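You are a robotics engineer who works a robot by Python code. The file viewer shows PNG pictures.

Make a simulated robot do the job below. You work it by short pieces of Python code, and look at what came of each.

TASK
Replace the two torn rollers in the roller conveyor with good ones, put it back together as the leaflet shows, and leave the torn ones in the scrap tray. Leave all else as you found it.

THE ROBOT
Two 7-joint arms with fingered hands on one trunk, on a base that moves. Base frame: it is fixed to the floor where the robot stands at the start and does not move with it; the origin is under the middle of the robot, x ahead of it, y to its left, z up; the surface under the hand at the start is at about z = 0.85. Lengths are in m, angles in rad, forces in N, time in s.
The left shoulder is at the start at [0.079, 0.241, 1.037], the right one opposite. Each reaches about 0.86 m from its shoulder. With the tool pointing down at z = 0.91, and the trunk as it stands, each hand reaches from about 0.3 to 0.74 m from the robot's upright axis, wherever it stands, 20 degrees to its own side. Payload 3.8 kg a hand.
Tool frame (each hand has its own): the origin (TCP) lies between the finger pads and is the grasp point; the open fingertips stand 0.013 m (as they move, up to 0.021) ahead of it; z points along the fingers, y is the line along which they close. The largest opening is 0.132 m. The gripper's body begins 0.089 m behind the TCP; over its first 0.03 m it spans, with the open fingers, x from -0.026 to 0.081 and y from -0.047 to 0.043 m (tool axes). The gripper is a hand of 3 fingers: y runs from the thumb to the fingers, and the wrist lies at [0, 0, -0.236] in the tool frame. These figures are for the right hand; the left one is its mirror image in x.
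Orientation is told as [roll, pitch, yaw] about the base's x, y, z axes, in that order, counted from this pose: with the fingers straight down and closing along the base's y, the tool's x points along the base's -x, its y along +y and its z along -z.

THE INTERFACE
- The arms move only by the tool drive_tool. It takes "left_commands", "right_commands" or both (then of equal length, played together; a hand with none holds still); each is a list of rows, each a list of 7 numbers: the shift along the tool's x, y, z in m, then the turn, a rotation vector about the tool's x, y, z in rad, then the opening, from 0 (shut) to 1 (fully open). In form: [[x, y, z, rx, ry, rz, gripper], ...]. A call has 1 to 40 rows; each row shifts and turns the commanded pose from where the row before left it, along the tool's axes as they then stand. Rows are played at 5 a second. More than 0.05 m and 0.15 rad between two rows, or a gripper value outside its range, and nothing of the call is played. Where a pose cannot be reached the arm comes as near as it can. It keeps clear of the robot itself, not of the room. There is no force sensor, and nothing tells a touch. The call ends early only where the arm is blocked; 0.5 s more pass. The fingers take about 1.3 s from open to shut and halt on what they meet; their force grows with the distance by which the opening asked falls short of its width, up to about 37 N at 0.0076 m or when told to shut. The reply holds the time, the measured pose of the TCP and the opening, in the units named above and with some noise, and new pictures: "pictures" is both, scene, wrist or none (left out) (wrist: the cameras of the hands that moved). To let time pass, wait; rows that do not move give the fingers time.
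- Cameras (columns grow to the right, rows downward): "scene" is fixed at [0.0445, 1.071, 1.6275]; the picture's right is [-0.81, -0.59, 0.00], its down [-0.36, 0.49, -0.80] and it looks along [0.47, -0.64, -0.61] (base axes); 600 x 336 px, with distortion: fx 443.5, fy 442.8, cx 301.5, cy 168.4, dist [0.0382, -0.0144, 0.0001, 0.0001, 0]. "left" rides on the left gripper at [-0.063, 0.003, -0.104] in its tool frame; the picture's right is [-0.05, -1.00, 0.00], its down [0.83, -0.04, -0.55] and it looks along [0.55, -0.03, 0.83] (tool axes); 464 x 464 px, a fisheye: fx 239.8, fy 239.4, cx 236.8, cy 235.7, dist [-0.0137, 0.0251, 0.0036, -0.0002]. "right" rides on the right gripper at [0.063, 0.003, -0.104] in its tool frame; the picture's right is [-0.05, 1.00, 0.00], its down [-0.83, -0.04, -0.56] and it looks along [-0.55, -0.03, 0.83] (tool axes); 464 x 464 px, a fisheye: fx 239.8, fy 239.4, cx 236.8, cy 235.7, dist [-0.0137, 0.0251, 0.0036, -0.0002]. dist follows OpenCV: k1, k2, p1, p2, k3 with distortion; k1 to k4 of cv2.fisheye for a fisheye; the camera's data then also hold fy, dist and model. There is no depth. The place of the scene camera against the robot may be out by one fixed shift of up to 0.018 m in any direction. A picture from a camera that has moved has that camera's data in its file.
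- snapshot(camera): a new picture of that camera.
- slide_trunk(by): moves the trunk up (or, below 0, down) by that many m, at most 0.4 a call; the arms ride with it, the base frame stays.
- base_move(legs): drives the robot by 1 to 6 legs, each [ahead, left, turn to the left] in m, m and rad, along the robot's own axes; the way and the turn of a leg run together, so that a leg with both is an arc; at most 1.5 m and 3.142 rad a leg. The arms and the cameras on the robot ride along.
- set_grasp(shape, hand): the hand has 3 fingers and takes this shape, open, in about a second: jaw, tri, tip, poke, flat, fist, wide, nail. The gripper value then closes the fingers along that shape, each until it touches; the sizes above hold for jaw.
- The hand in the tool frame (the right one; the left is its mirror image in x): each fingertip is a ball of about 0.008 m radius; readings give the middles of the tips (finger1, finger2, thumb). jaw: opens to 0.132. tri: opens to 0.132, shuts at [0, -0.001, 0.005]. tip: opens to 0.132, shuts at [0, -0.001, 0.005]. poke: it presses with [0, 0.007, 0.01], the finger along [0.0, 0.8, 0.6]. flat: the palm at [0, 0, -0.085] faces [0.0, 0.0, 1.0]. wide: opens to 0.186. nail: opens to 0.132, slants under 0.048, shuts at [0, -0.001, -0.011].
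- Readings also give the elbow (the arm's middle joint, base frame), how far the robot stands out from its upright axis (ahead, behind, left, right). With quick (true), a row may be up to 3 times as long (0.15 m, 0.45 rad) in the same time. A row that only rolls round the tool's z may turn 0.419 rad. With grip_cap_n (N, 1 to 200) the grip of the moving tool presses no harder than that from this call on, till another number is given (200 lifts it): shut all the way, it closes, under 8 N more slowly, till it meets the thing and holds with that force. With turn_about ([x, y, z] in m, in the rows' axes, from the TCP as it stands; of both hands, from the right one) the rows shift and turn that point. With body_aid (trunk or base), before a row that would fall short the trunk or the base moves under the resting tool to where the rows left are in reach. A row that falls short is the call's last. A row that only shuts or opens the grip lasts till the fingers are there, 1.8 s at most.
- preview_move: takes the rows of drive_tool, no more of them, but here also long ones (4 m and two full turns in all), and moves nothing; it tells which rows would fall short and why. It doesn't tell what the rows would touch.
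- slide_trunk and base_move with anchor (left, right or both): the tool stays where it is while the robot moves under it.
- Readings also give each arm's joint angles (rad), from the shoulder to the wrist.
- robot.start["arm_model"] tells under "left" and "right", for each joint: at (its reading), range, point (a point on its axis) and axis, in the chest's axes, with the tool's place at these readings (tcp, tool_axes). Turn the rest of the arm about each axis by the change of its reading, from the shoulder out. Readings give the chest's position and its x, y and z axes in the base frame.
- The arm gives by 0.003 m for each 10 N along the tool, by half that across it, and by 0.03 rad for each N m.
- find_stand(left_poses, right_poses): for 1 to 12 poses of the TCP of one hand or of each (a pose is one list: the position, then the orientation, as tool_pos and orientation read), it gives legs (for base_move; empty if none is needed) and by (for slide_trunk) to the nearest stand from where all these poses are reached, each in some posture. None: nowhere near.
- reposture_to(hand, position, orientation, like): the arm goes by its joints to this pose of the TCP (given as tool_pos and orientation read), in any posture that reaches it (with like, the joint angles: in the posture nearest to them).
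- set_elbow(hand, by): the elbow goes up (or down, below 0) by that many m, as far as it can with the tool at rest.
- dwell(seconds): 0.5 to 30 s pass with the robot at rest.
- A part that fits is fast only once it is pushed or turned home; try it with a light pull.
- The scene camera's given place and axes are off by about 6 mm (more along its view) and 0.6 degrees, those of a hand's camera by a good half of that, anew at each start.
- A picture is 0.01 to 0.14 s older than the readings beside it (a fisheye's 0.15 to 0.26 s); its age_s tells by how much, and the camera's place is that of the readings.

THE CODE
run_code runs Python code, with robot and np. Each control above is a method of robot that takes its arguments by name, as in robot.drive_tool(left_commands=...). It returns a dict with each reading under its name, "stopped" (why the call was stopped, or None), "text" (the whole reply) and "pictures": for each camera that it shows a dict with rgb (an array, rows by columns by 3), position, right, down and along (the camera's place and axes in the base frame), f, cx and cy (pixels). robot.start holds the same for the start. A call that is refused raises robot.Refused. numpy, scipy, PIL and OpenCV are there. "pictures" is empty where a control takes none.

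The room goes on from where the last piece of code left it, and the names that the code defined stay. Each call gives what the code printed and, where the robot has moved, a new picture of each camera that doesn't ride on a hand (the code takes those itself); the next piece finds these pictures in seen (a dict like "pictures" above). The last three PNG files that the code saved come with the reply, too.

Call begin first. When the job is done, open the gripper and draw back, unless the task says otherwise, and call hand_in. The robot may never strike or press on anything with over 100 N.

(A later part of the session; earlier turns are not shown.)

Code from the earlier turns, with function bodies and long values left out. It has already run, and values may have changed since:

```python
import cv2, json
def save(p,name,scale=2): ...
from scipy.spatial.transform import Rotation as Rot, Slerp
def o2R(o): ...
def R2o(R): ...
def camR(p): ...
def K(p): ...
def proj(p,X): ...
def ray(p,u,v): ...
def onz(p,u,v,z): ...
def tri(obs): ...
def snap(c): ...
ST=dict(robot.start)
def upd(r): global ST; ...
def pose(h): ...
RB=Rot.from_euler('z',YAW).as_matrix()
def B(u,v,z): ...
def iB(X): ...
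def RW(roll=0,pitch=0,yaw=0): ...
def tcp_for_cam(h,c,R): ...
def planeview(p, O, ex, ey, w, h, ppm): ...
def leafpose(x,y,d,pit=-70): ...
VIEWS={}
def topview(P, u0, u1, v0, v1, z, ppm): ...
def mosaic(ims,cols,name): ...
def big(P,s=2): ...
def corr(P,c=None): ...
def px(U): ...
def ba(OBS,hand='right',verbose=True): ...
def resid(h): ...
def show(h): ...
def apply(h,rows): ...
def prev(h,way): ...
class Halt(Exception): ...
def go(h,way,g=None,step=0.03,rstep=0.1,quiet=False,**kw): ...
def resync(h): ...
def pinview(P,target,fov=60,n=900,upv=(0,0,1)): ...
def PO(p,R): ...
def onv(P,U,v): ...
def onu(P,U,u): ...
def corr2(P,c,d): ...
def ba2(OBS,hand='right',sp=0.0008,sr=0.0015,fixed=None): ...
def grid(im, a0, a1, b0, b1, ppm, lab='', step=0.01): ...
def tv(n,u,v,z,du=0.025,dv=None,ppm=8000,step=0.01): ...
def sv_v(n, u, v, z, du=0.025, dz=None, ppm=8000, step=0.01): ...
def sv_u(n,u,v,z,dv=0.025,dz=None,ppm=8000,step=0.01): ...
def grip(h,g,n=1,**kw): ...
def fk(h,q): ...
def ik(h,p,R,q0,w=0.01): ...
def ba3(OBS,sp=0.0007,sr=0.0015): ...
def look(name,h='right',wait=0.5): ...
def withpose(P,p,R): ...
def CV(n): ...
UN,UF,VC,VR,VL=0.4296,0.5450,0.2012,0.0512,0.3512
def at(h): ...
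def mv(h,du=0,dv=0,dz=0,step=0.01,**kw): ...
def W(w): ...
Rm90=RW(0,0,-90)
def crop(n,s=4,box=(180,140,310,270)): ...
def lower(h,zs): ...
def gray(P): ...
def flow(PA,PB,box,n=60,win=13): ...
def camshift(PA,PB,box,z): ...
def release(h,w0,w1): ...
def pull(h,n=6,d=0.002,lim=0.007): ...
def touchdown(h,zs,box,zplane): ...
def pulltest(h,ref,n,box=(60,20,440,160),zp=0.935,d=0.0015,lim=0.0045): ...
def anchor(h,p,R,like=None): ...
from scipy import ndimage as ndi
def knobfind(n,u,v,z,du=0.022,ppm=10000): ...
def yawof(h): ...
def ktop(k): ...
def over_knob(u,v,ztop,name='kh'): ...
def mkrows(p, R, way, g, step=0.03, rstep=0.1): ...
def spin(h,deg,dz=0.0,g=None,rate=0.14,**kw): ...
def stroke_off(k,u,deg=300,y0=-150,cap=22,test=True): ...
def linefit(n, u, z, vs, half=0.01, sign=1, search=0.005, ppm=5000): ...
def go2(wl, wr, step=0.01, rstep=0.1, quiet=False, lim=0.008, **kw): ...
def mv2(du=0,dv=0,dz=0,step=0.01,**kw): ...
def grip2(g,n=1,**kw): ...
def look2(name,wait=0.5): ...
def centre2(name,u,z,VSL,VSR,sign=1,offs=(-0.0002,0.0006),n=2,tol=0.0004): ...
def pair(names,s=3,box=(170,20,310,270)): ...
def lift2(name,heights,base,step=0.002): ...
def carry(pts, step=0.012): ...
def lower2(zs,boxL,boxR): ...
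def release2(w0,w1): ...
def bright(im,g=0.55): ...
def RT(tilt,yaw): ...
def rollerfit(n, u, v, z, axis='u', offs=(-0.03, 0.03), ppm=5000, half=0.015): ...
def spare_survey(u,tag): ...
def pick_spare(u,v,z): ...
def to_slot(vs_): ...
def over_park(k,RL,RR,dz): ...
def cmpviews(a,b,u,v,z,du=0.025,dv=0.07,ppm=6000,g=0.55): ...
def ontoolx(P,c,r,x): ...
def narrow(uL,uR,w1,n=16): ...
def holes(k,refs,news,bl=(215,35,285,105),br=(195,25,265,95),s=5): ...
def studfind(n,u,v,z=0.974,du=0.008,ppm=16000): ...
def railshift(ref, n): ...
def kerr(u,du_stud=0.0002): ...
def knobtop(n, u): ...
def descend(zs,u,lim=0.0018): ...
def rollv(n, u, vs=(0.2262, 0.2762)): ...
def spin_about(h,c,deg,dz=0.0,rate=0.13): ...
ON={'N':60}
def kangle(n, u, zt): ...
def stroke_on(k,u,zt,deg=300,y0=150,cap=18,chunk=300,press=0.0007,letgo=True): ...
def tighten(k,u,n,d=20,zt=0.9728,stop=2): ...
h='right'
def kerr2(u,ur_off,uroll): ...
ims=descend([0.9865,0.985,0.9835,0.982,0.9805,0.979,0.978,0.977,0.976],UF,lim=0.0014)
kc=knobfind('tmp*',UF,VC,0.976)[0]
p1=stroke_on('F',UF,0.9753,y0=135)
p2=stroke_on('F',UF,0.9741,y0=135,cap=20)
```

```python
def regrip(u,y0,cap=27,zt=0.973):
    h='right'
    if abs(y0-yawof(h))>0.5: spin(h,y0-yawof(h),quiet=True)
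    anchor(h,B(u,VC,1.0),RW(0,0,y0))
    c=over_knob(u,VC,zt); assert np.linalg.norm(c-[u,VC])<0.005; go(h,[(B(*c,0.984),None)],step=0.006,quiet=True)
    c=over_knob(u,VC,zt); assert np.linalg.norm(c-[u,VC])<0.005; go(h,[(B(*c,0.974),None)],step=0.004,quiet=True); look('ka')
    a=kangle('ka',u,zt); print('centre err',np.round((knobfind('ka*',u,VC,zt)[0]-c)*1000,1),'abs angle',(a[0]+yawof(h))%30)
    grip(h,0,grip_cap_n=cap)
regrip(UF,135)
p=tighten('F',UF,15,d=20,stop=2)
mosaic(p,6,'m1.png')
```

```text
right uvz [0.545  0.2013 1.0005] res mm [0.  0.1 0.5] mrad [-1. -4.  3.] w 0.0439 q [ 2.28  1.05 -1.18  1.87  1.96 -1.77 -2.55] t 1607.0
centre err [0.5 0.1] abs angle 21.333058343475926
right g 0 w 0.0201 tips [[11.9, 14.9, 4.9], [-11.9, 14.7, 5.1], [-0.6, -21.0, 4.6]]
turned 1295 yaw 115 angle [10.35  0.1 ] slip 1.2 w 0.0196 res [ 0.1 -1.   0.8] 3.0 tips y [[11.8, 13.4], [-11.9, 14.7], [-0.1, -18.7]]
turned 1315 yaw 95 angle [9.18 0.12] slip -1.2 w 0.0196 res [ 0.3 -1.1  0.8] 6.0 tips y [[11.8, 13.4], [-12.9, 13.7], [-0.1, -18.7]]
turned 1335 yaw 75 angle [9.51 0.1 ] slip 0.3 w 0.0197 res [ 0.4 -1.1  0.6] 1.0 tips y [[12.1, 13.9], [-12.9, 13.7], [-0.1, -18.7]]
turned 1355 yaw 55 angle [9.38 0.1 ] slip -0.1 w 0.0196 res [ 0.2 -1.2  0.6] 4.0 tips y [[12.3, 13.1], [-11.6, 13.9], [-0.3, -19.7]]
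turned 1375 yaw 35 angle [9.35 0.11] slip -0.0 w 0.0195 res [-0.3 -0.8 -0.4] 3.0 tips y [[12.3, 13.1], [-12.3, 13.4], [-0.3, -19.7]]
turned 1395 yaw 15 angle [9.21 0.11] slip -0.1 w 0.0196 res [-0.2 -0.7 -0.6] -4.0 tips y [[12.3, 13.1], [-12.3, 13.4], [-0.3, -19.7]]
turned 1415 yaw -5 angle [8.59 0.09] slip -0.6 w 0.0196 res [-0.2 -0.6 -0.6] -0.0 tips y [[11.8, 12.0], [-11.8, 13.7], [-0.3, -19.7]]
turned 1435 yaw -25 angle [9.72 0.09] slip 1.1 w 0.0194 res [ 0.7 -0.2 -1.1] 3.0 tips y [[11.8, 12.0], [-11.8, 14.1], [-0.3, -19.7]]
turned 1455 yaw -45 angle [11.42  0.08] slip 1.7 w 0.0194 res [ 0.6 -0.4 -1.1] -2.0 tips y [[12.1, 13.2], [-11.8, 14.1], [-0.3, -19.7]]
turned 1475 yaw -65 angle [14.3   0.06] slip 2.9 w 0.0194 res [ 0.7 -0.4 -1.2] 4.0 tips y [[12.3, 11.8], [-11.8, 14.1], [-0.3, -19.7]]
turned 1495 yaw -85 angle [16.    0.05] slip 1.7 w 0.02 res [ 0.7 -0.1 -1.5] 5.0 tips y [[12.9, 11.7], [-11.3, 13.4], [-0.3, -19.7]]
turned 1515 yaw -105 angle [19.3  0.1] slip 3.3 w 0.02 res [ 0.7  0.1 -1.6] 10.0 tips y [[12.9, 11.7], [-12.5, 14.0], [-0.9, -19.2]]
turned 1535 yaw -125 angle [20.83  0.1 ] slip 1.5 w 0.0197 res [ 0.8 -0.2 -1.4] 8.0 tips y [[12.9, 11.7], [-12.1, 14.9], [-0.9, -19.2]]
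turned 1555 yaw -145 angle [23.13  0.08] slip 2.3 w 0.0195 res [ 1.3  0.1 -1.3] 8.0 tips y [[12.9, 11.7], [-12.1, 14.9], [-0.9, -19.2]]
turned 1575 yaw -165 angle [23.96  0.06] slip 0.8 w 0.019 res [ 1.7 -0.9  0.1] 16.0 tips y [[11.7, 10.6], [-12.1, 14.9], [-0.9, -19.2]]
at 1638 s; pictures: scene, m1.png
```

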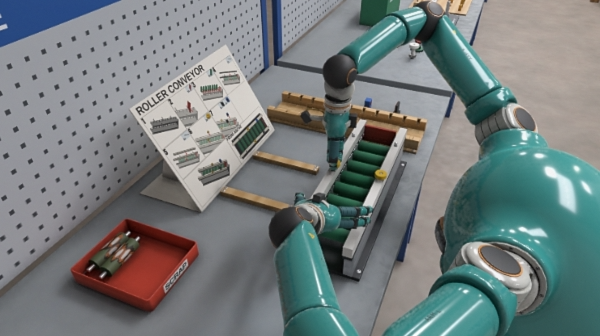

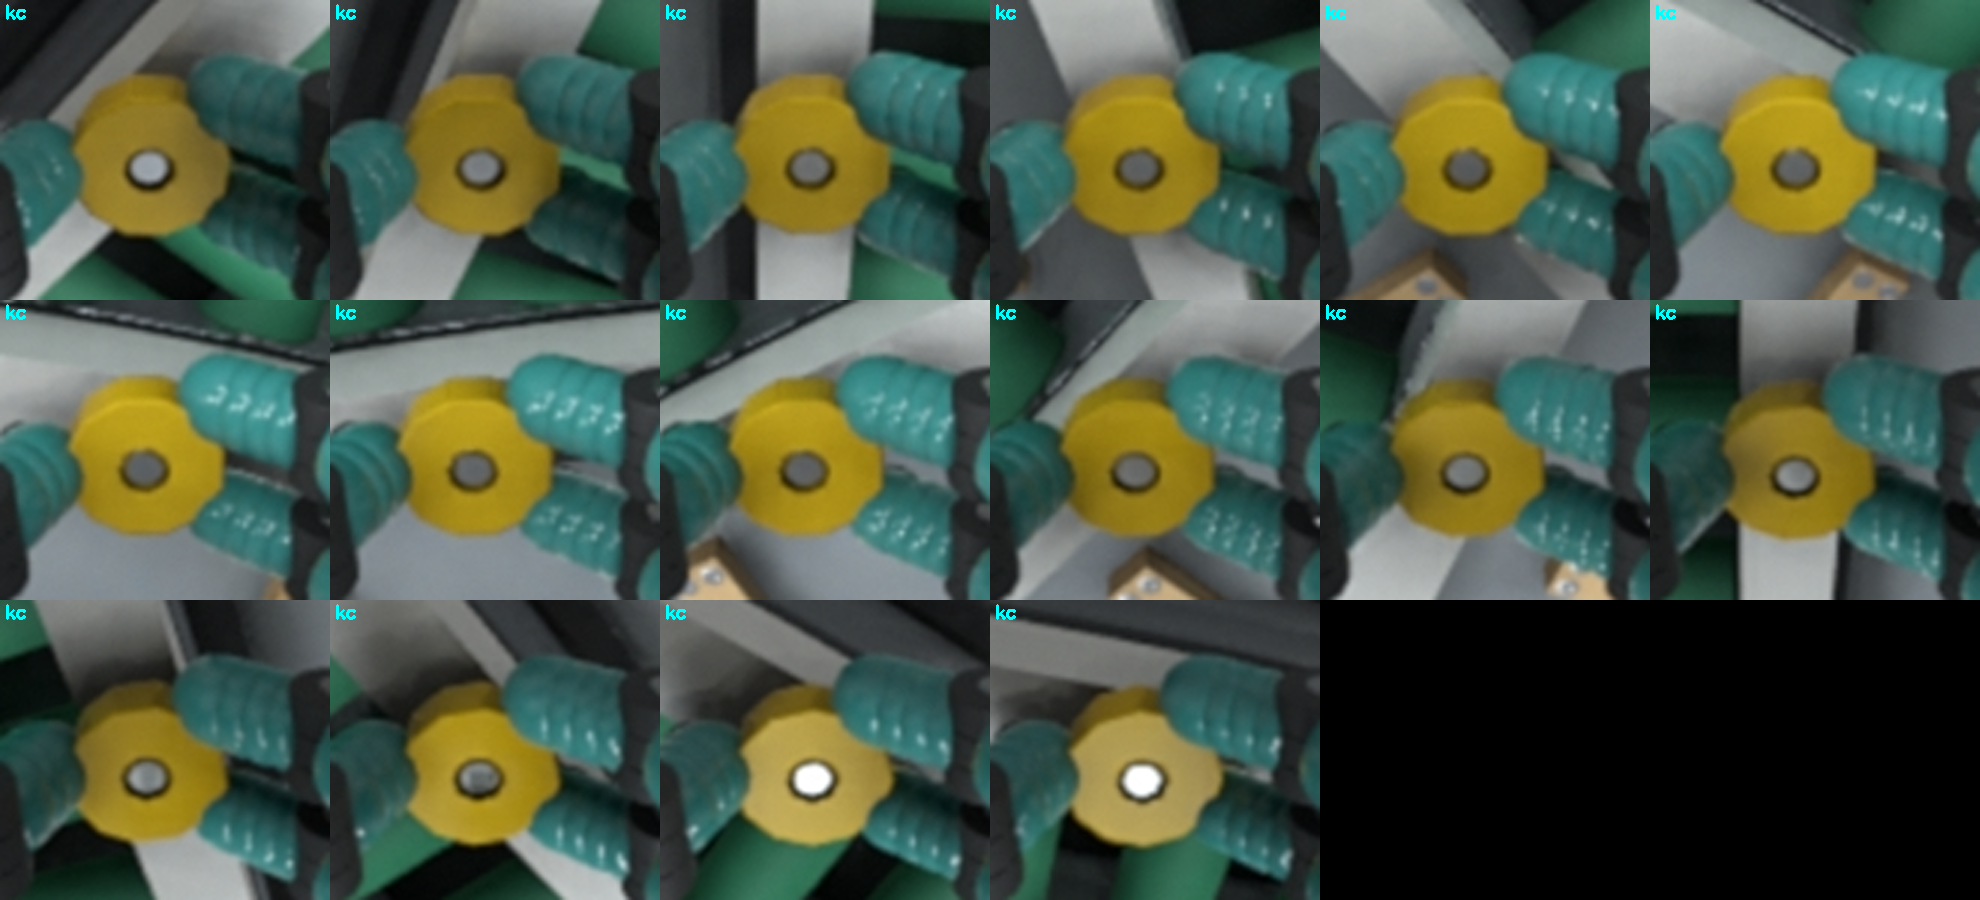

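```python
grip(h,W(0.045)); mv(h,dz=0.026,step=0.008,quiet=True)
look('ob','left'); print(knobtop('ob*',UF))
regrip(UF,30,zt=0.9727)
p=tighten('F',UF,8,d=10,stop=3)
grip(h,W(0.045)); mv(h,dz=0.012,step=0.006,quiet=True)
c=over_knob(UF,VC,0.9727); a=kangle('kh',UF,0.9727); print('abs angle',(a[0]+yawof(h))%30,a)
mosaic(p,5,'m1.png')
```

```text
right g 0.341 w 0.0461 tips [[11.8, 31.1, 5.6], [-11.9, 31.0, 5.0], [0.1, -32.3, 3.9]]
(np.float64(0.9731), np.float64(0.9598))
right uvz [0.545  0.2019 0.9994] res mm [ 0.   0.7 -0.6] mrad [ 2. -3.  5.] w 0.0461 q [ 2.3   1.06 -1.22  1.87  1.97 -1.74 -0.73] t 1647.6
centre err [0.1 1.4] abs angle 15.63882680246435
right g 0 w 0.0174 tips [[12.2, 16.5, 4.9], [-11.7, 18.4, 4.5], [0.2, -16.8, 3.6]]
turned 1585 yaw 20 angle [26.08  0.06] slip 12.4 w 0.0175 res [-0.5 -1.6  0.2] 7.0 tips y [[12.1, 14.8], [-12.8, 16.7], [0.2, -16.8]]
turned 1595 yaw 10 angle [29.26  0.07] slip 3.2 w 0.0174 res [-1.4 -1.3 -1. ] 15.0 tips y [[12.1, 14.8], [-12.8, 16.7], [0.2, -16.8]]
turned 1605 yaw -0 angle [0.66 0.07] slip 1.4 w 0.0174 res [-0.7 -2.  -1.8] 12.0 tips y [[12.1, 14.8], [-12.8, 16.7], [0.2, -16.8]]
turned 1615 yaw -10 angle [1.16 0.06] slip 0.5 w 0.0175 res [-1.1 -1.6 -1.8] 17.0 tips y [[11.6, 14.1], [-12.8, 16.7], [0.2, -16.8]]
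turned 1625 yaw -20 angle [3.49 0.06] slip 2.3 w 0.0175 res [-2.6 -0.7 -0.7] 16.0 tips y [[11.6, 14.1], [-12.8, 16.7], [0.2, -16.8]]
turned 1635 yaw -30 angle [6.53 0.08] slip 3.0 w 0.0173 res [-3.4 -1.3 -0.4] 21.0 tips y [[11.6, 14.1], [-12.8, 16.7], [0.2, -16.8]]
turned 1645 yaw -40 angle [18.17  0.13] slip 11.6 w 0.0171 res [-5.3  1.3 -0.4] 8.0 tips y [[11.7, 11.2], [-11.3, 18.1], [-0.6, -16.3]]
turned 1655 yaw -50 angle [24.81  0.08] slip 6.6 w 0.0171 res [-4.8  2.6 -1.5] 17.0 tips y [[11.8, 8.7], [-12.0, 18.4], [0.5, -16.2]]
right g 0.341 w 0.0467 tips [[11.4, 31.5, 5.6], [-12.5, 30.4, 4.7], [0.4, -32.1, 3.9]]
abs angle 6.266534787032171 (np.float64(26.480626105347426), np.float64(0.11731333481862244))
at 1668 s; pictures: scene, m1.png
```

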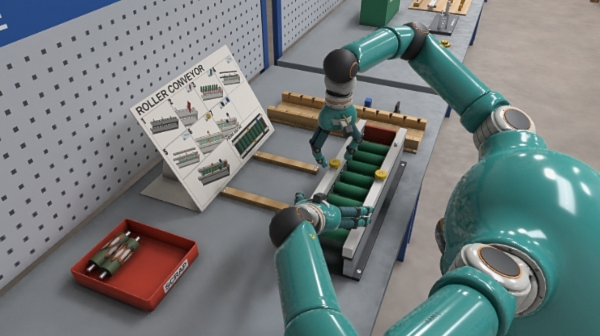

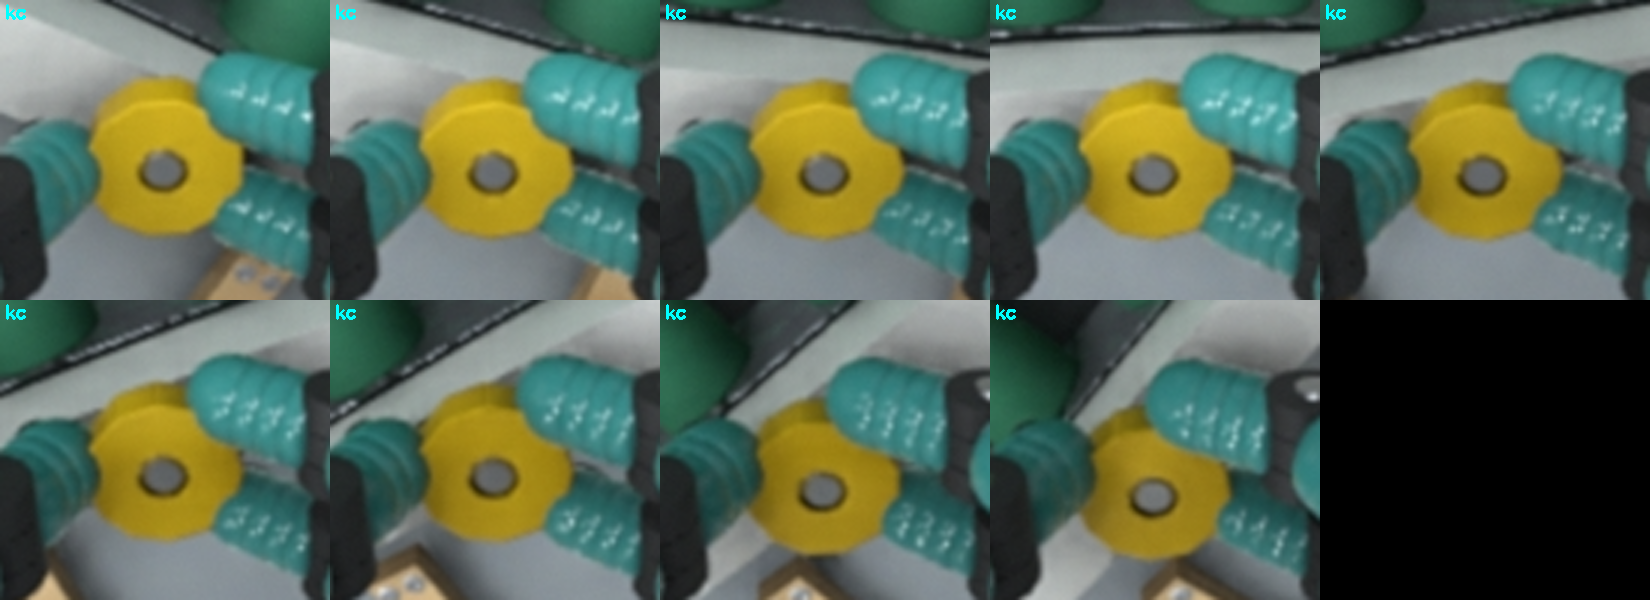

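```python
go(h,[(B(*c,0.974),None)],step=0.004,quiet=True); look('ka')
print(np.round((knobfind('ka*',UF,VC,0.9727)[0]-c)*1000,1))
grip(h,0,grip_cap_n=27)
p=tighten('F',UF,3,d=10,stop=3)
grip(h,W(0.045)); mv(h,dz=0.012,step=0.006,quiet=True)
c=over_knob(UF,VC,0.9727); a=kangle('kh',UF,0.9727); print('abs angle',(a[0]+yawof(h))%30,a)
mv(h,dz=0.045,step=0.01,quiet=True)
look('ob','left'); print(knobtop('ob*',UF),knobtop('ob*',UN),knobtop('ob0*',UF),knobtop('ob0*',UN))
mosaic([bright(sv_v(n,u,VC,0.968,0.02,ppm=12000,step=0.005)) for n in ('ob*','ob0*') for u in (UN,UF)],4,'m2.png')
for n in ['s1','s2','sen_up12','sen_up50','sen_down','sen_rel','sen_left','refl_open','refl_closed','refl_up14','refl_up50','refl_down','refl_rel','refl_left']:
    P=VIEWS[n]; print(n,P['hand'],np.round(iB(P['cmd'][0]),4),np.round(np.degrees(R2o(RB.T@P['cmd'][1])),1), np.round(P['tips'][:,1]*1000,1))
mosaic([crop(n,2,(150,110,340,290)) for n in ['s1','s2','sen_up12','sen_up50','sen_down','refl_open','refl_closed','refl_up14','refl_up50','refl_down']],5,'m1.png')
```

```text
[0.  1.2]
right g 0 w 0.0208 tips [[12.3, 16.7, 5.2], [-12.2, 16.6, 5.4], [-0.2, -18.2, 2.8]]
turned 1665 yaw -60 angle [3.96 0.12] slip 4.4 w 0.0196 res [0.1 1.  0.1] 6.0 tips y [[12.3, 16.2], [-11.3, 14.8], [-0.5, -17.5]]
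turned 1675 yaw -70 angle [16.8   0.07] slip 12.8 w 0.0192 res [-1.3  1.9 -0.5] 15.0 tips y [[11.7, 15.0], [-11.8, 15.8], [-0.5, -17.5]]
turned 1685 yaw -80 angle [19.95  0.12] slip 3.1 w 0.0193 res [-2.3  2.3 -0.7] 22.0 tips y [[11.9, 14.5], [-11.9, 17.3], [-0.2, -18.1]]
right g 0.341 w 0.046 tips [[11.8, 30.1, 4.7], [-11.6, 31.5, 5.5], [-1.1, -30.8, 4.4]]
abs angle 1.9969572058040157 (np.float64(22.2913327684875), np.float64(0.13545204898244848))
(np.float64(0.9734), np.float64(0.9599)) (np.float64(0.9708), np.float64(0.9596)) (np.float64(0.9754), np.float64(0.9612)) (np.float64(0.9718), np.float64(0.9603))
s1 right [0.5466 0.0512 0.9845] [  0.   0. -90.] [ 29.8  30.  -31.1]
s2 right [0.5466 0.0512 0.9845] [  0.   0. -90.] [ 15.6  16.3 -16. ]
sen_up12 right [0.5466 0.0512 0.9965] [  0.   0. -90.] [ 15.6  16.3 -14.9]
sen_up50 right [0.5466 0.0512 1.0345] [  0.   0. -90.] [ 15.6  16.3 -14.9]
sen_down right [ 0.6    -0.3     0.8766] [  0.   0. -90.] [ 14.7  15.  -14.4]
sen_rel right [ 0.6    -0.3     0.8766] [  0.   0. -90.] [ 29.7  30.1 -31. ]
sen_left right [ 0.6    -0.3     0.9266] [  0.   0. -90.] [ 29.7  30.1 -31. ]
refl_open right [0.4306 0.0512 0.9885] [  0.   0. -90.] [ 25.1  24.7 -26.4]
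refl_closed right [0.4306 0.0512 0.9885] [  0.   0. -90.] [ 9.6  9.8 -9.9]
refl_up14 right [0.4306 0.0512 1.0025] [  0.   0. -90.] [ 9.6  9.8 -9.9]
refl_up50 right [0.4306 0.0512 1.0385] [  0.   0. -90.] [ 9.6  9.8 -9.9]
refl_down right [ 0.5    -0.3     0.8782] [  0.   0. -90.] [  9.6   9.8 -10.4]
refl_rel right [ 0.5    -0.3     0.8782] [  0.   0. -90.] [ 25.   24.6 -26.7]
refl_left right [ 0.5    -0.3     0.9282] [  0.   0. -90.] [ 25.   24.6 -26.7]
at 1681 s; pictures: scene, m2.png, m1.png
```

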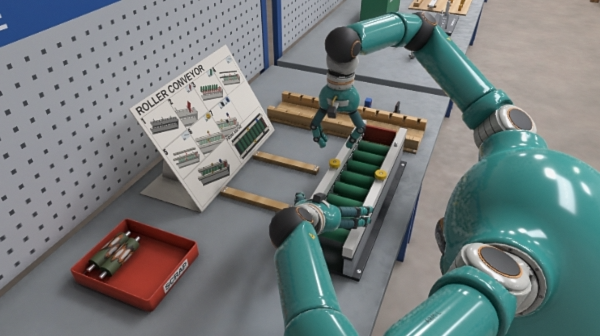

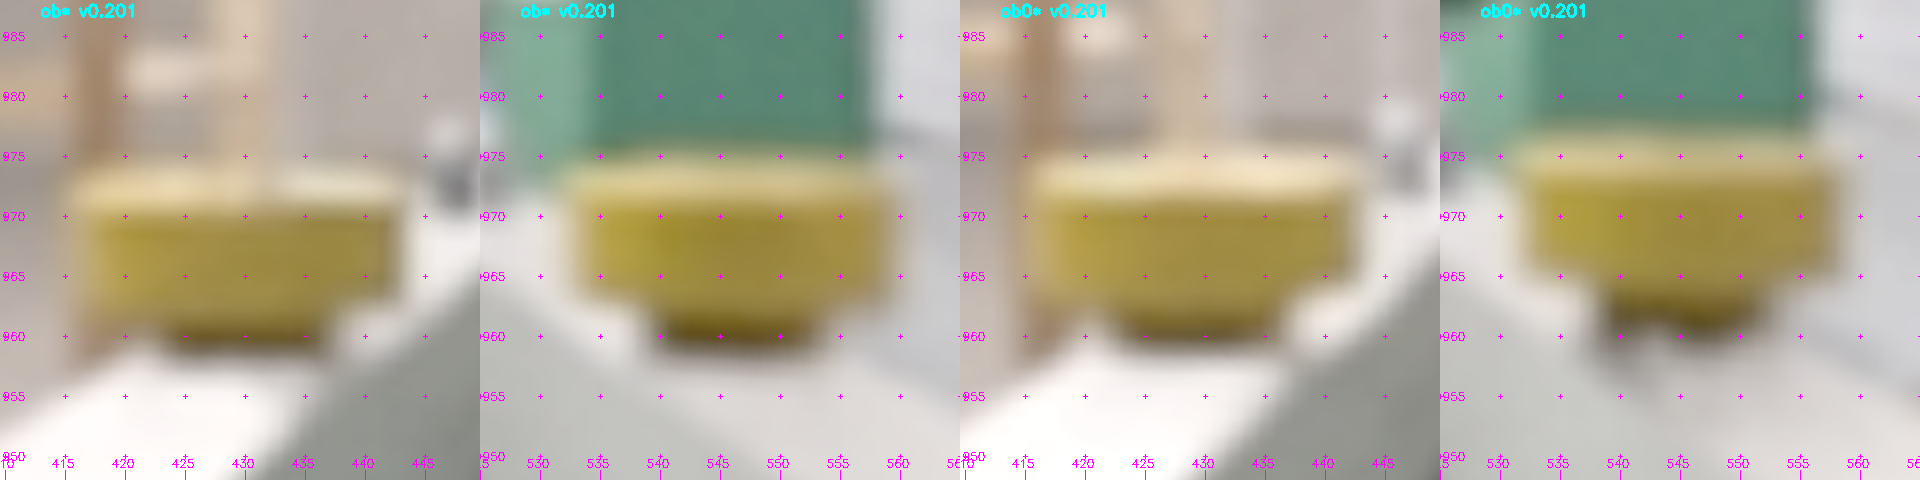

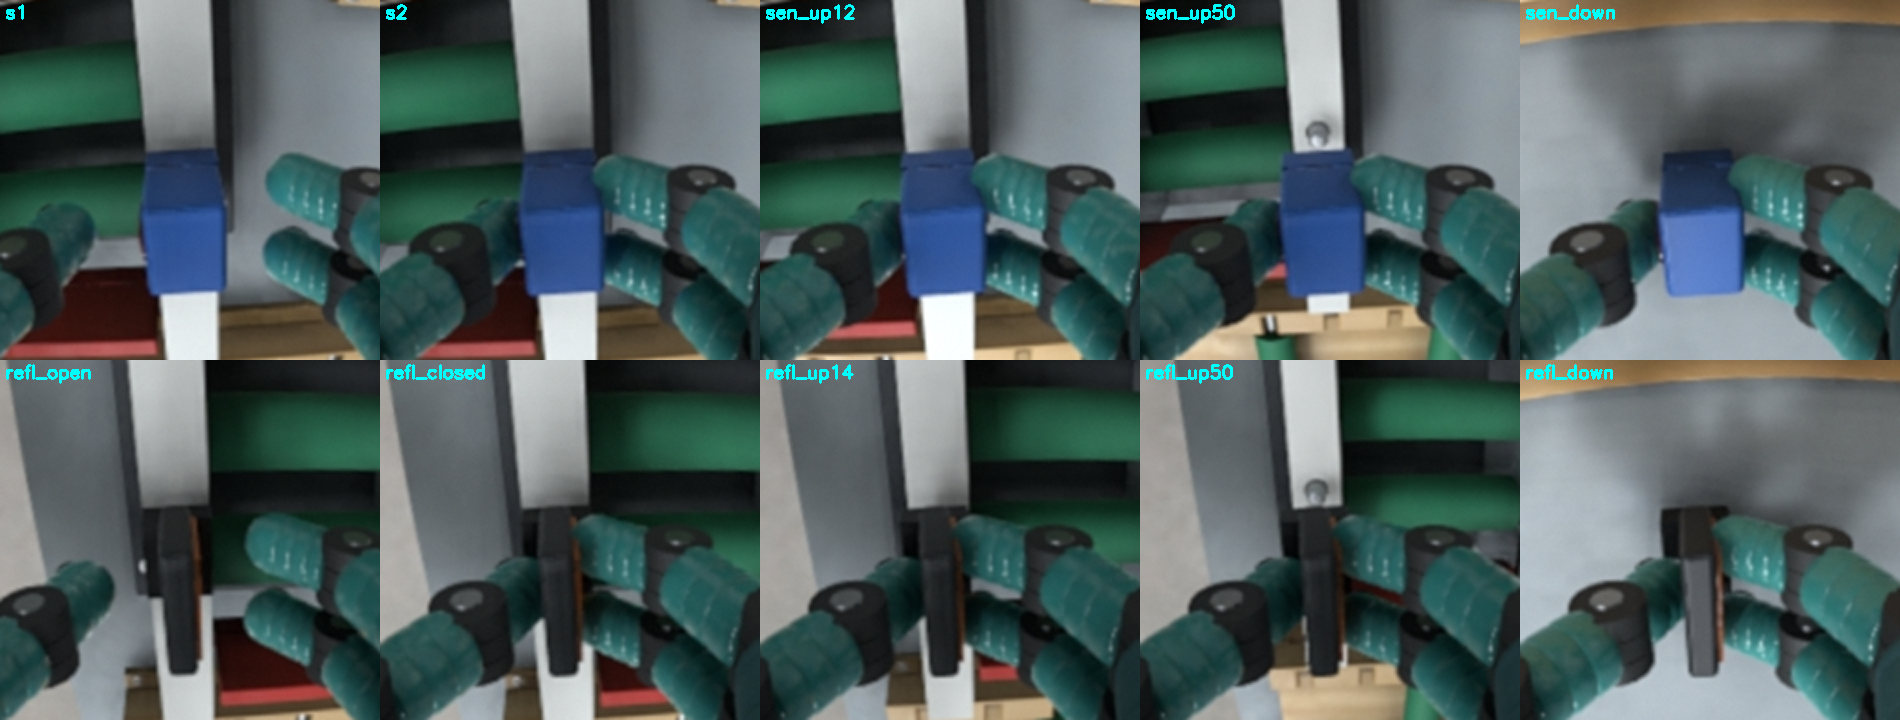

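```python
go(h,[(B(0.53,0.05,1.04),Rm90),(B(0.50,-0.2,1.03),Rm90),(B(0.50,-0.30,0.99),Rm90),(B(0.50,-0.30,0.945),Rm90)],g=W(0.035),step=0.02,quiet=True)
anchor(h,B(0.50,-0.30,0.9282),Rm90)
look('c',wait=1.0)
mosaic([crop(n,5,(170,110,310,260)) for n in ('refl_left','c')],2,'m1.png')
def match(a,b,box,srch=8):
    # pixel shift of the patch 'box' of picture a in picture b
    A=gray(VIEWS[a]).astype(np.float32); Bq=gray(VIEWS[b]).astype(np.float32); s=6
    A=cv2.resize(A,None,fx=s,fy=s,interpolation=cv2.INTER_CUBIC); Bq=cv2.resize(Bq,None,fx=s,fy=s,interpolation=cv2.INTER_CUBIC)
    T=A[box[1]*s:box[3]*s,box[0]*s:box[2]*s]; W_=Bq[(box[1]-srch)*s:(box[3]+srch)*s,(box[0]-srch)*s:(box[2]+srch)*s]
    r=cv2.matchTemplate(W_,T,cv2.TM_CCOEFF_NORMED); _,mx,_,loc=cv2.minMaxLoc(r)
    return np.array(loc)/s-srch,round(mx,3)
print(match('refl_left','c',(215,150,265,225)))
```

```text
right uvz [ 0.4997 -0.3004  0.9271] res mm [-0.3 -0.4 -1.1] mrad [ 1. -3.  1.] w 0.0338 q [ 2.15  2.06 -1.61  1.54  1.82 -1.63 -0.07] t 1687.8
(array([-1.3333,  2.5   ]), 0.996)
at 1689 s; pictures: scene, m1.png
```

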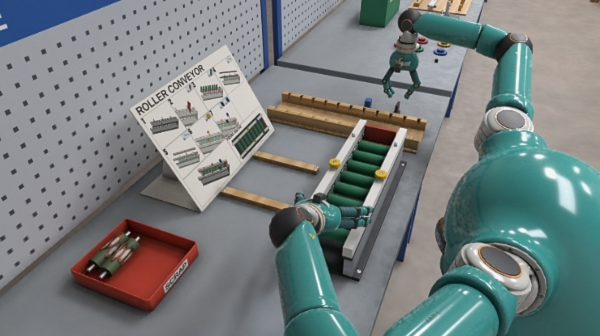

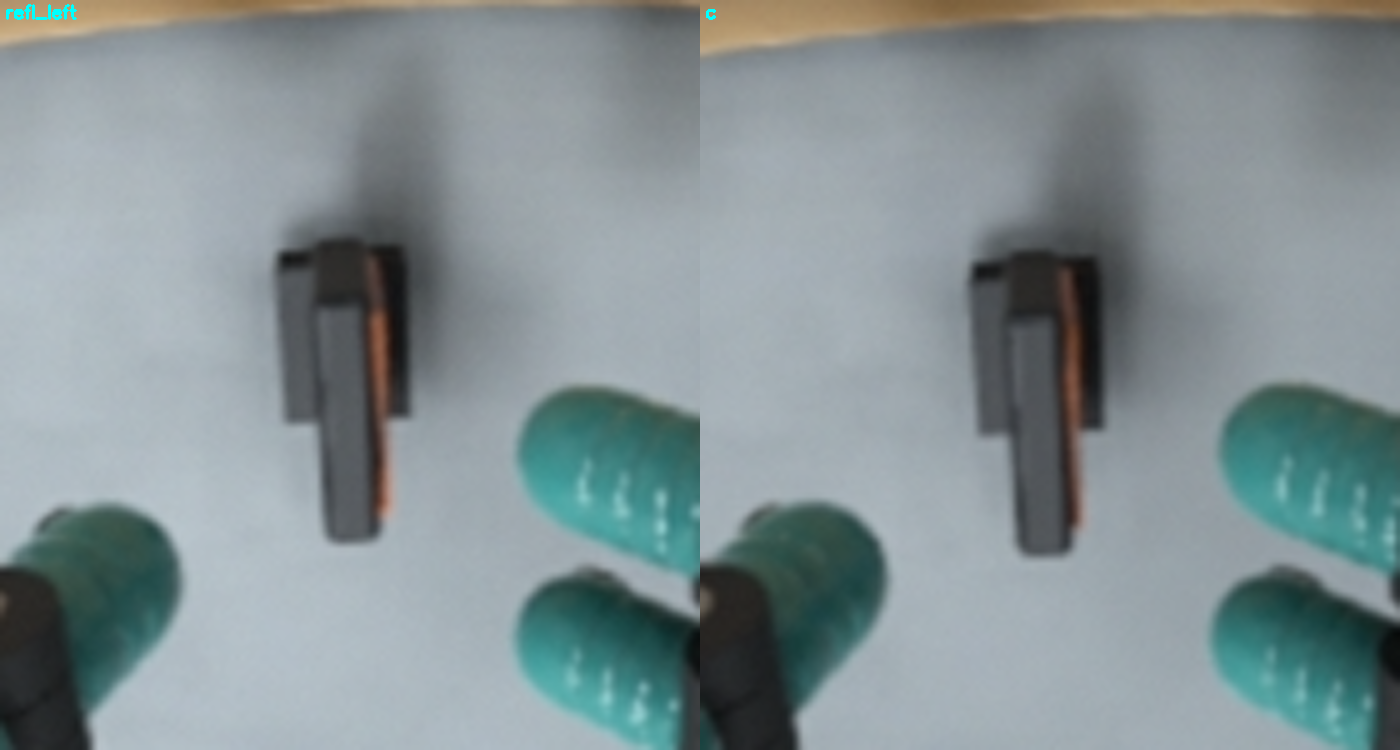

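```python
go(h,[(B(0.4993,-0.3012,0.905),None)],step=0.005,quiet=True)
look('c',wait=0.8); a=iB(onz(CV('c*'),240,200,0.89)); 
im=crop('c',3,(150,110,340,290))
dark=(VIEWS['c']['rgb'][165:250,222:256].mean(2)<90).mean(); print('dark share',dark); assert dark>0.25
go(h,[(B(0.4993,-0.3012,0.8782),None)],step=0.004)
look('c',wait=0.8)
print('rel',match('refl_rel','c',(218,180,260,272)),'open',match('refl_open','c',(228,205,254,272)))
mosaic([bright(crop(n,5,(190,160,300,290)),0.7) for n in ('refl_open','refl_rel','c')],3,'m1.png')
```

```text
dark share 0.553287197231834
right uvz [ 0.4999 -0.3017  0.8788] res mm [ 0.6 -0.5  0.6] mrad [ 1. -3.  1.] w 0.0338 q [ 2.07  2.06 -1.7   1.58  1.84 -1.47 -0.07] t 1692.6
rel (array([1., 0.]), 0.998) open (array([0. , 1.5]), 0.906)
at 1693 s; pictures: scene, m1.png
```

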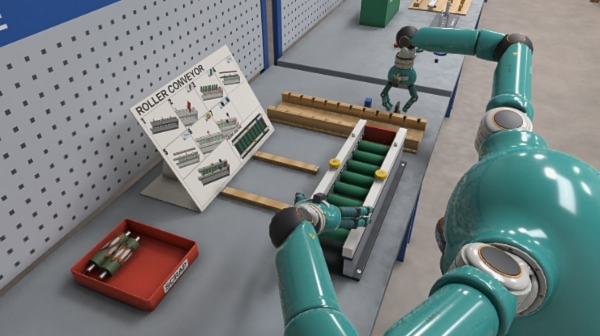

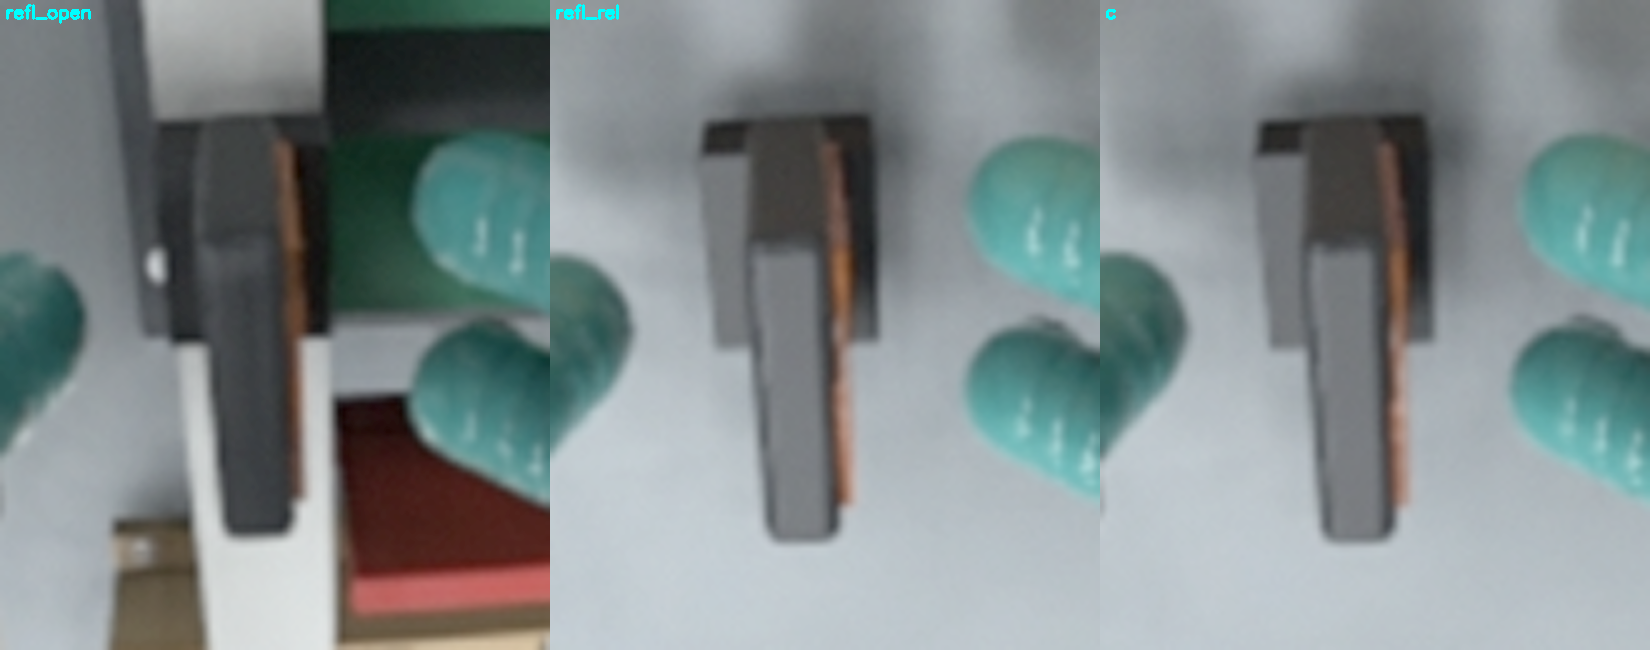

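```python
grip(h,0,grip_cap_n=22)
look('g')
mv(h,dz=0.05,step=0.008,quiet=True); look('g2')
print(match('refl_down','g2',(228,205,254,272)))
go(h,[(B(0.495,-0.30,0.99),None),(B(0.47,-0.2,1.045),None),(B(0.4306,0.0,1.05),None),(B(0.4306,0.0512,1.045),None)],step=0.015,quiet=True)
anchor(h,B(0.4306,0.0512,1.0385),Rm90)
look('h',wait=1.0)
print('part',match('refl_up50','h',(228,205,254,272)),'pin',match('refl_up50','h',(228,166,250,184),5))
mosaic([bright(crop(n,6,(195,150,295,285)),0.6) for n in ('refl_up50','h','g2')],3,'m1.png')
```

```text
right g 0 w 0.0064 tips [[12.5, 9.6, 4.9], [-11.6, 9.4, 5.0], [0.0, -12.2, 3.1]]
(array([-0.8333,  1.3333]), 0.953)
right uvz [0.4317 0.0496 1.0387] res mm [ 1.1 -1.6  0.2] mrad [ 1. -3.  1.] w 0.0064 q [ 2.38  1.66 -1.15  2.26  2.25 -1.82  1.24] t 1705.4
part (array([-1.    ,  1.6667]), 0.959) pin (array([-0.1667,  0.3333]), 0.938)
at 1706 s; pictures: scene, m1.png
```

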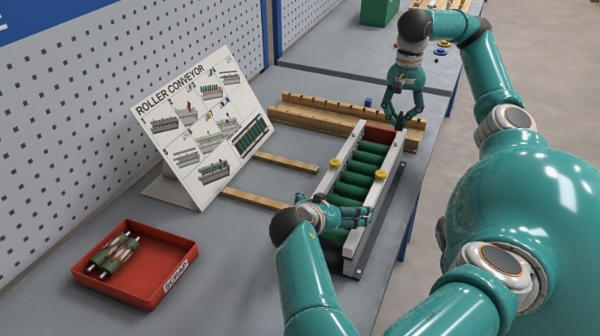

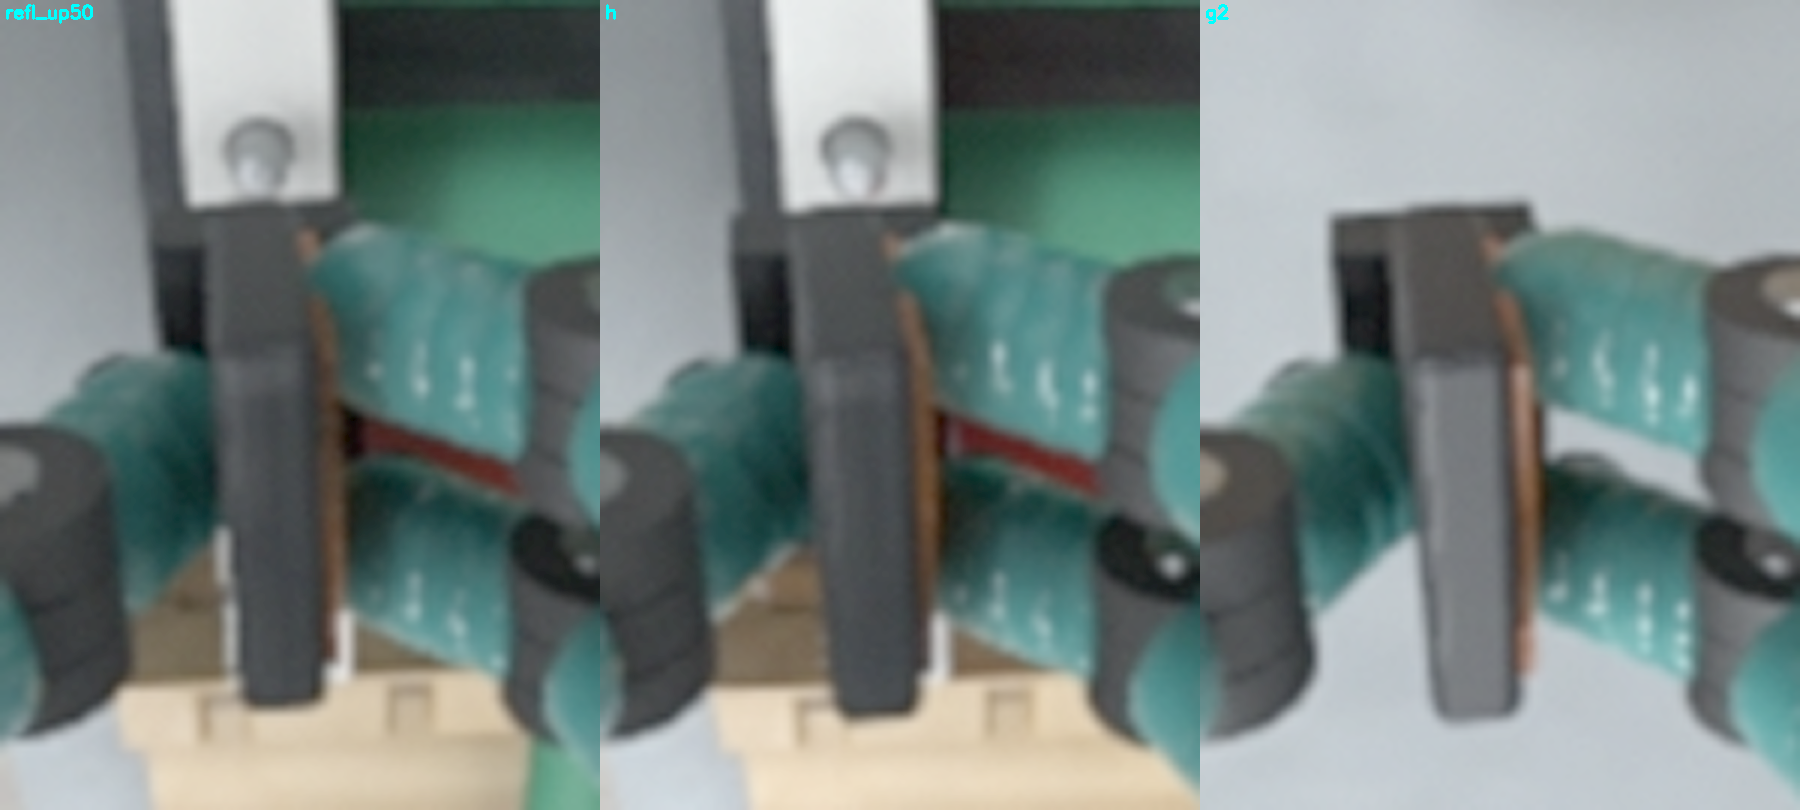

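```python
Rt=RB@Rot.from_rotvec([0,-0.04,0]).as_matrix()@RB.T@Rm90
go(h,[(B(0.4315,0.0515,1.025),Rt),(B(0.4315,0.0515,1.004),Rt)],step=0.005,rstep=0.02)
look('h2',wait=1.0)
VS=[0.085,0.10,0.12,0.14,0.16]
for n in ('refl_open*','refl_up14*','h2*'):
    linefit(n,UN,0.9587,VS); print(rollv(n,0.48,vs=(0.0762,0.1262)))
ims=[bright(tv(n+'*',UN,0.056,iB(VIEWS[n]['cmd'][0])[2]-0.0295,0.02,ppm=15000,step=0.005),0.45) for n in ('refl_open','refl_up14','h2')]
mosaic(ims,3,'m1.png')
ims=[bright(tv(n+'*',UN,0.051,iB(VIEWS[n]['cmd'][0])[2]+0.0125,0.022,ppm=13000,step=0.005),0.45) for n in ('refl_open','refl_up14','h2')]
mosaic(ims,3,'m2.png')
```

```text
right uvz [0.4311 0.0513 1.0018] res mm [-0.4 -0.2 -2.2] mrad [ 0. -3.  3.] w 0.0064 q [ 2.32  1.7  -1.16  2.37  2.16 -1.72  1.25] t 1708.5
refl_open* u 0.4295 slope -1.7 mrad width [20.4 20.4 20.3 20.4 20.4] res [-0. -0.  0. -0. -0.]
[(np.float64(0.0614), np.float64(0.0919), np.float64(0.0766)), (np.float64(0.1151), np.float64(0.1356), np.float64(0.1254))]
refl_up14* u 0.4303 slope -2.0 mrad width [20.3 20.4 20.3 20.3 20.3] res [ 0. -0. -0.  0.  0.]
[(np.float64(0.0615), np.float64(0.0915), np.float64(0.0765)), (np.float64(0.1154), np.float64(0.1355), np.float64(0.1254))]
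h2* u 0.4295 slope 4.0 mrad width [20.5 20.4 20.4 20.4 20.4] res [-0.  0.  0. -0.  0.]
[(np.float64(0.061), np.float64(0.0914), np.float64(0.0762)), (np.float64(0.1104), np.float64(0.1401), np.float64(0.1253))]
at 1709 s; pictures: scene, m1.png, m2.png
```

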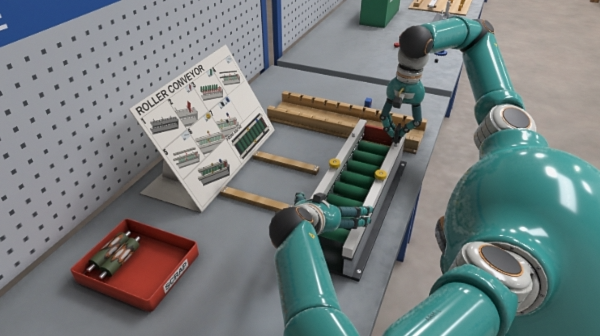

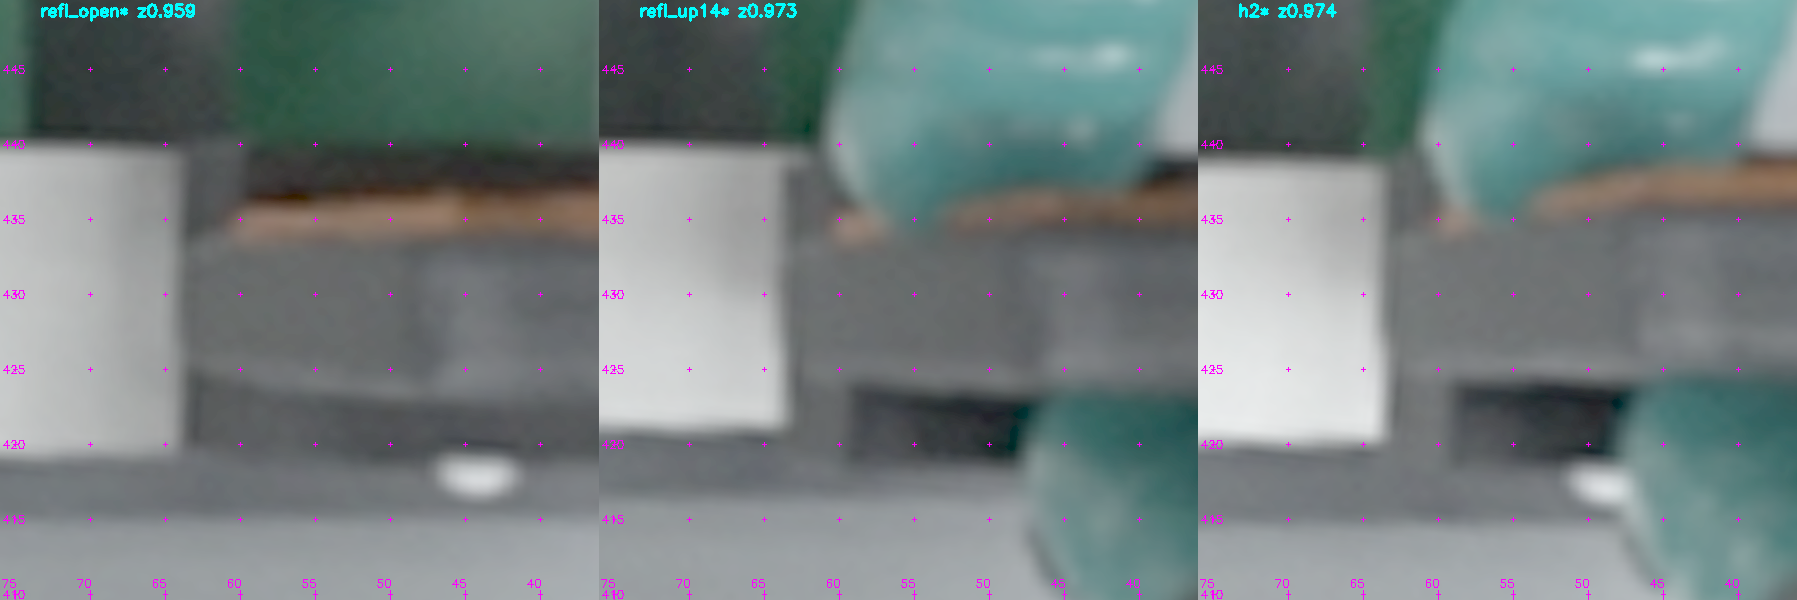

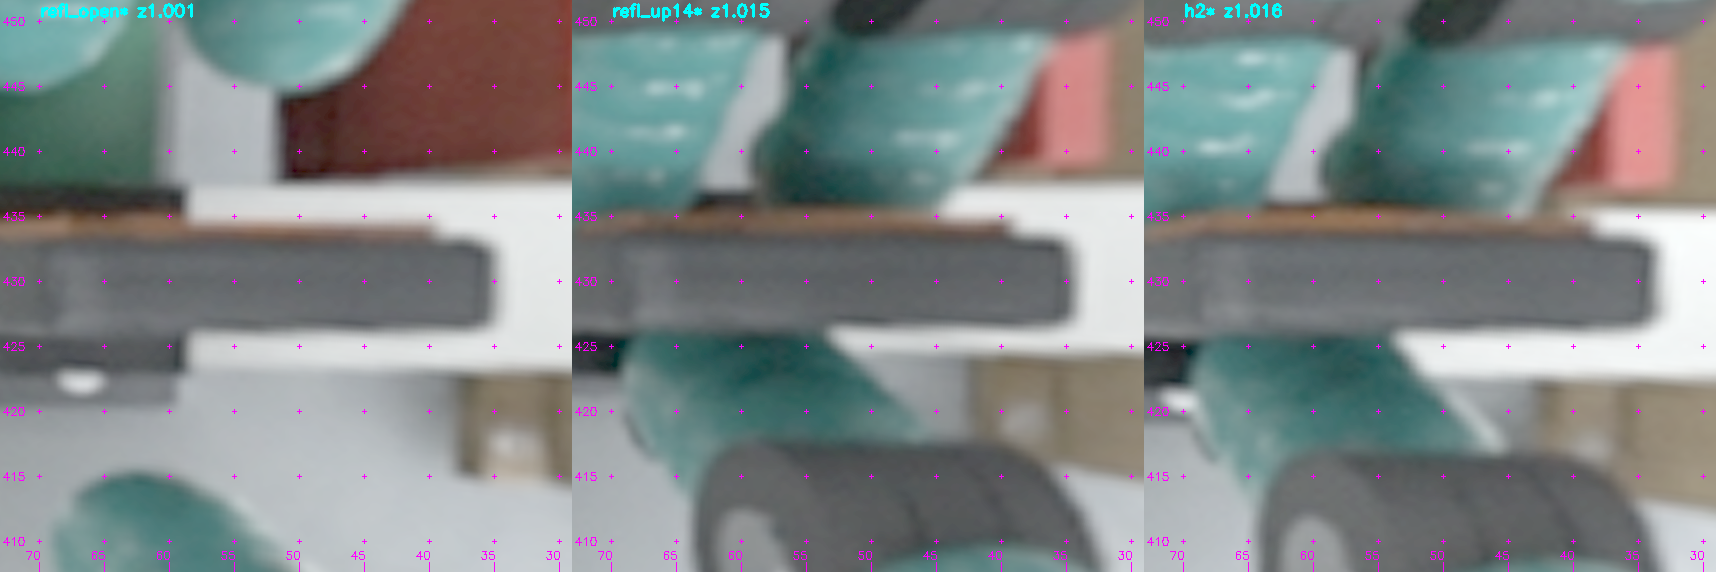

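```python
import io,contextlib
def railz(n,vs=(0.09,0.105,0.12,0.135,0.15)):
    P=CV(n+'*'); cam=iB(P['position']); H=cam[2]-0.9587
    def edge(u,s,half=0.004):
        ppm=6000; es=[]
        for v in vs:
            im=topview(P,u-half-0.003,u+half+0.003,v-0.006,v+0.006,0.9587,ppm).astype(float).mean(2).mean(1)[::-1]
            us=u-half-0.003+(np.arange(len(im))+.5)/ppm; g=np.gradient(ndi.gaussian_filter1d(im,2))*s
            k=np.where(abs(us-u)<half)[0]; i=k[np.argmax(g[k])]; a,b,c=g[i-1:i+2]; es.append(us[i]+0.5*(a-c)/(a-2*b+c-1e-9)/ppm)
        return np.median(es)
    a=edge(UN-0.0101,1,0.006); b=edge(UF+0.0101,-1,0.006)
    dz=H*(0.1356/(b-a)-1)
    return iB(VIEWS[n]['cmd'][0])[2]+dz,dz
for n in ('refl_open','refl_closed','refl_up14','h2'): print(n,np.round(railz(n),4))
def pushdown(zs,lim,box=(195,150,295,285)):
    h='right'; out=[]
    for z in zs:
        p=at(h); go(h,[(B(p[0],p[1],z),None)],step=0.0015,quiet=True); look('p',wait=0.6); zt,dz=railz('p')
        m,sc=match('h2','p',(228,205,254,272))
        print('cmd %.4f true %.4f lag %.1f'%(z,zt,dz*1000),'res',np.round(resid(h)[0]*1000,1),'part shift',np.round(m,1),ST['right_gripper_width'])
        out.append(bright(crop('p',3,box),0.6))
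        if dz>lim: break
    return out
ims=pushdown([1.001,0.999,0.997,0.995,0.993,0.991,0.989],0.0045)
mosaic(ims+[bright(crop('refl_closed',3,(195,150,295,285)),0.6)],4,'m1.png')
```

```text
refl_open [ 0.9878 -0.0007]
refl_closed [ 0.9875 -0.001 ]
refl_up14 [ 1.0024 -0.0001]
h2 [ 1.0033 -0.0007]
cmd 1.0010 true 1.0007 lag -0.3 res [-1.2  0.9 -0.3] part shift [-0.8  0. ] 0.0055
cmd 0.9990 true 0.9991 lag 0.1 res [0.9 0.2 0.3] part shift [-0.8  0. ] 0.0055
cmd 0.9970 true 0.9975 lag 0.5 res [-0.3 -0.2  0.1] part shift [-1.  0.] 0.0055
cmd 0.9950 true 0.9950 lag 0.0 res [-0.1 -0.  -1.2] part shift [-1.  0.] 0.0055
cmd 0.9930 true 0.9946 lag 1.6 res [-1.1  0.3  1.1] part shift [-1.7  0.5] 0.0056
cmd 0.9910 true 0.9942 lag 3.2 res [ 0.2 -0.5  3. ] part shift [-1.8  0.8] 0.0058
cmd 0.9890 true 0.9939 lag 4.9 res [ 0.4 -0.5  4.5] part shift [-1.8  1.2] 0.0059
at 1718 s; pictures: scene, m1.png
```

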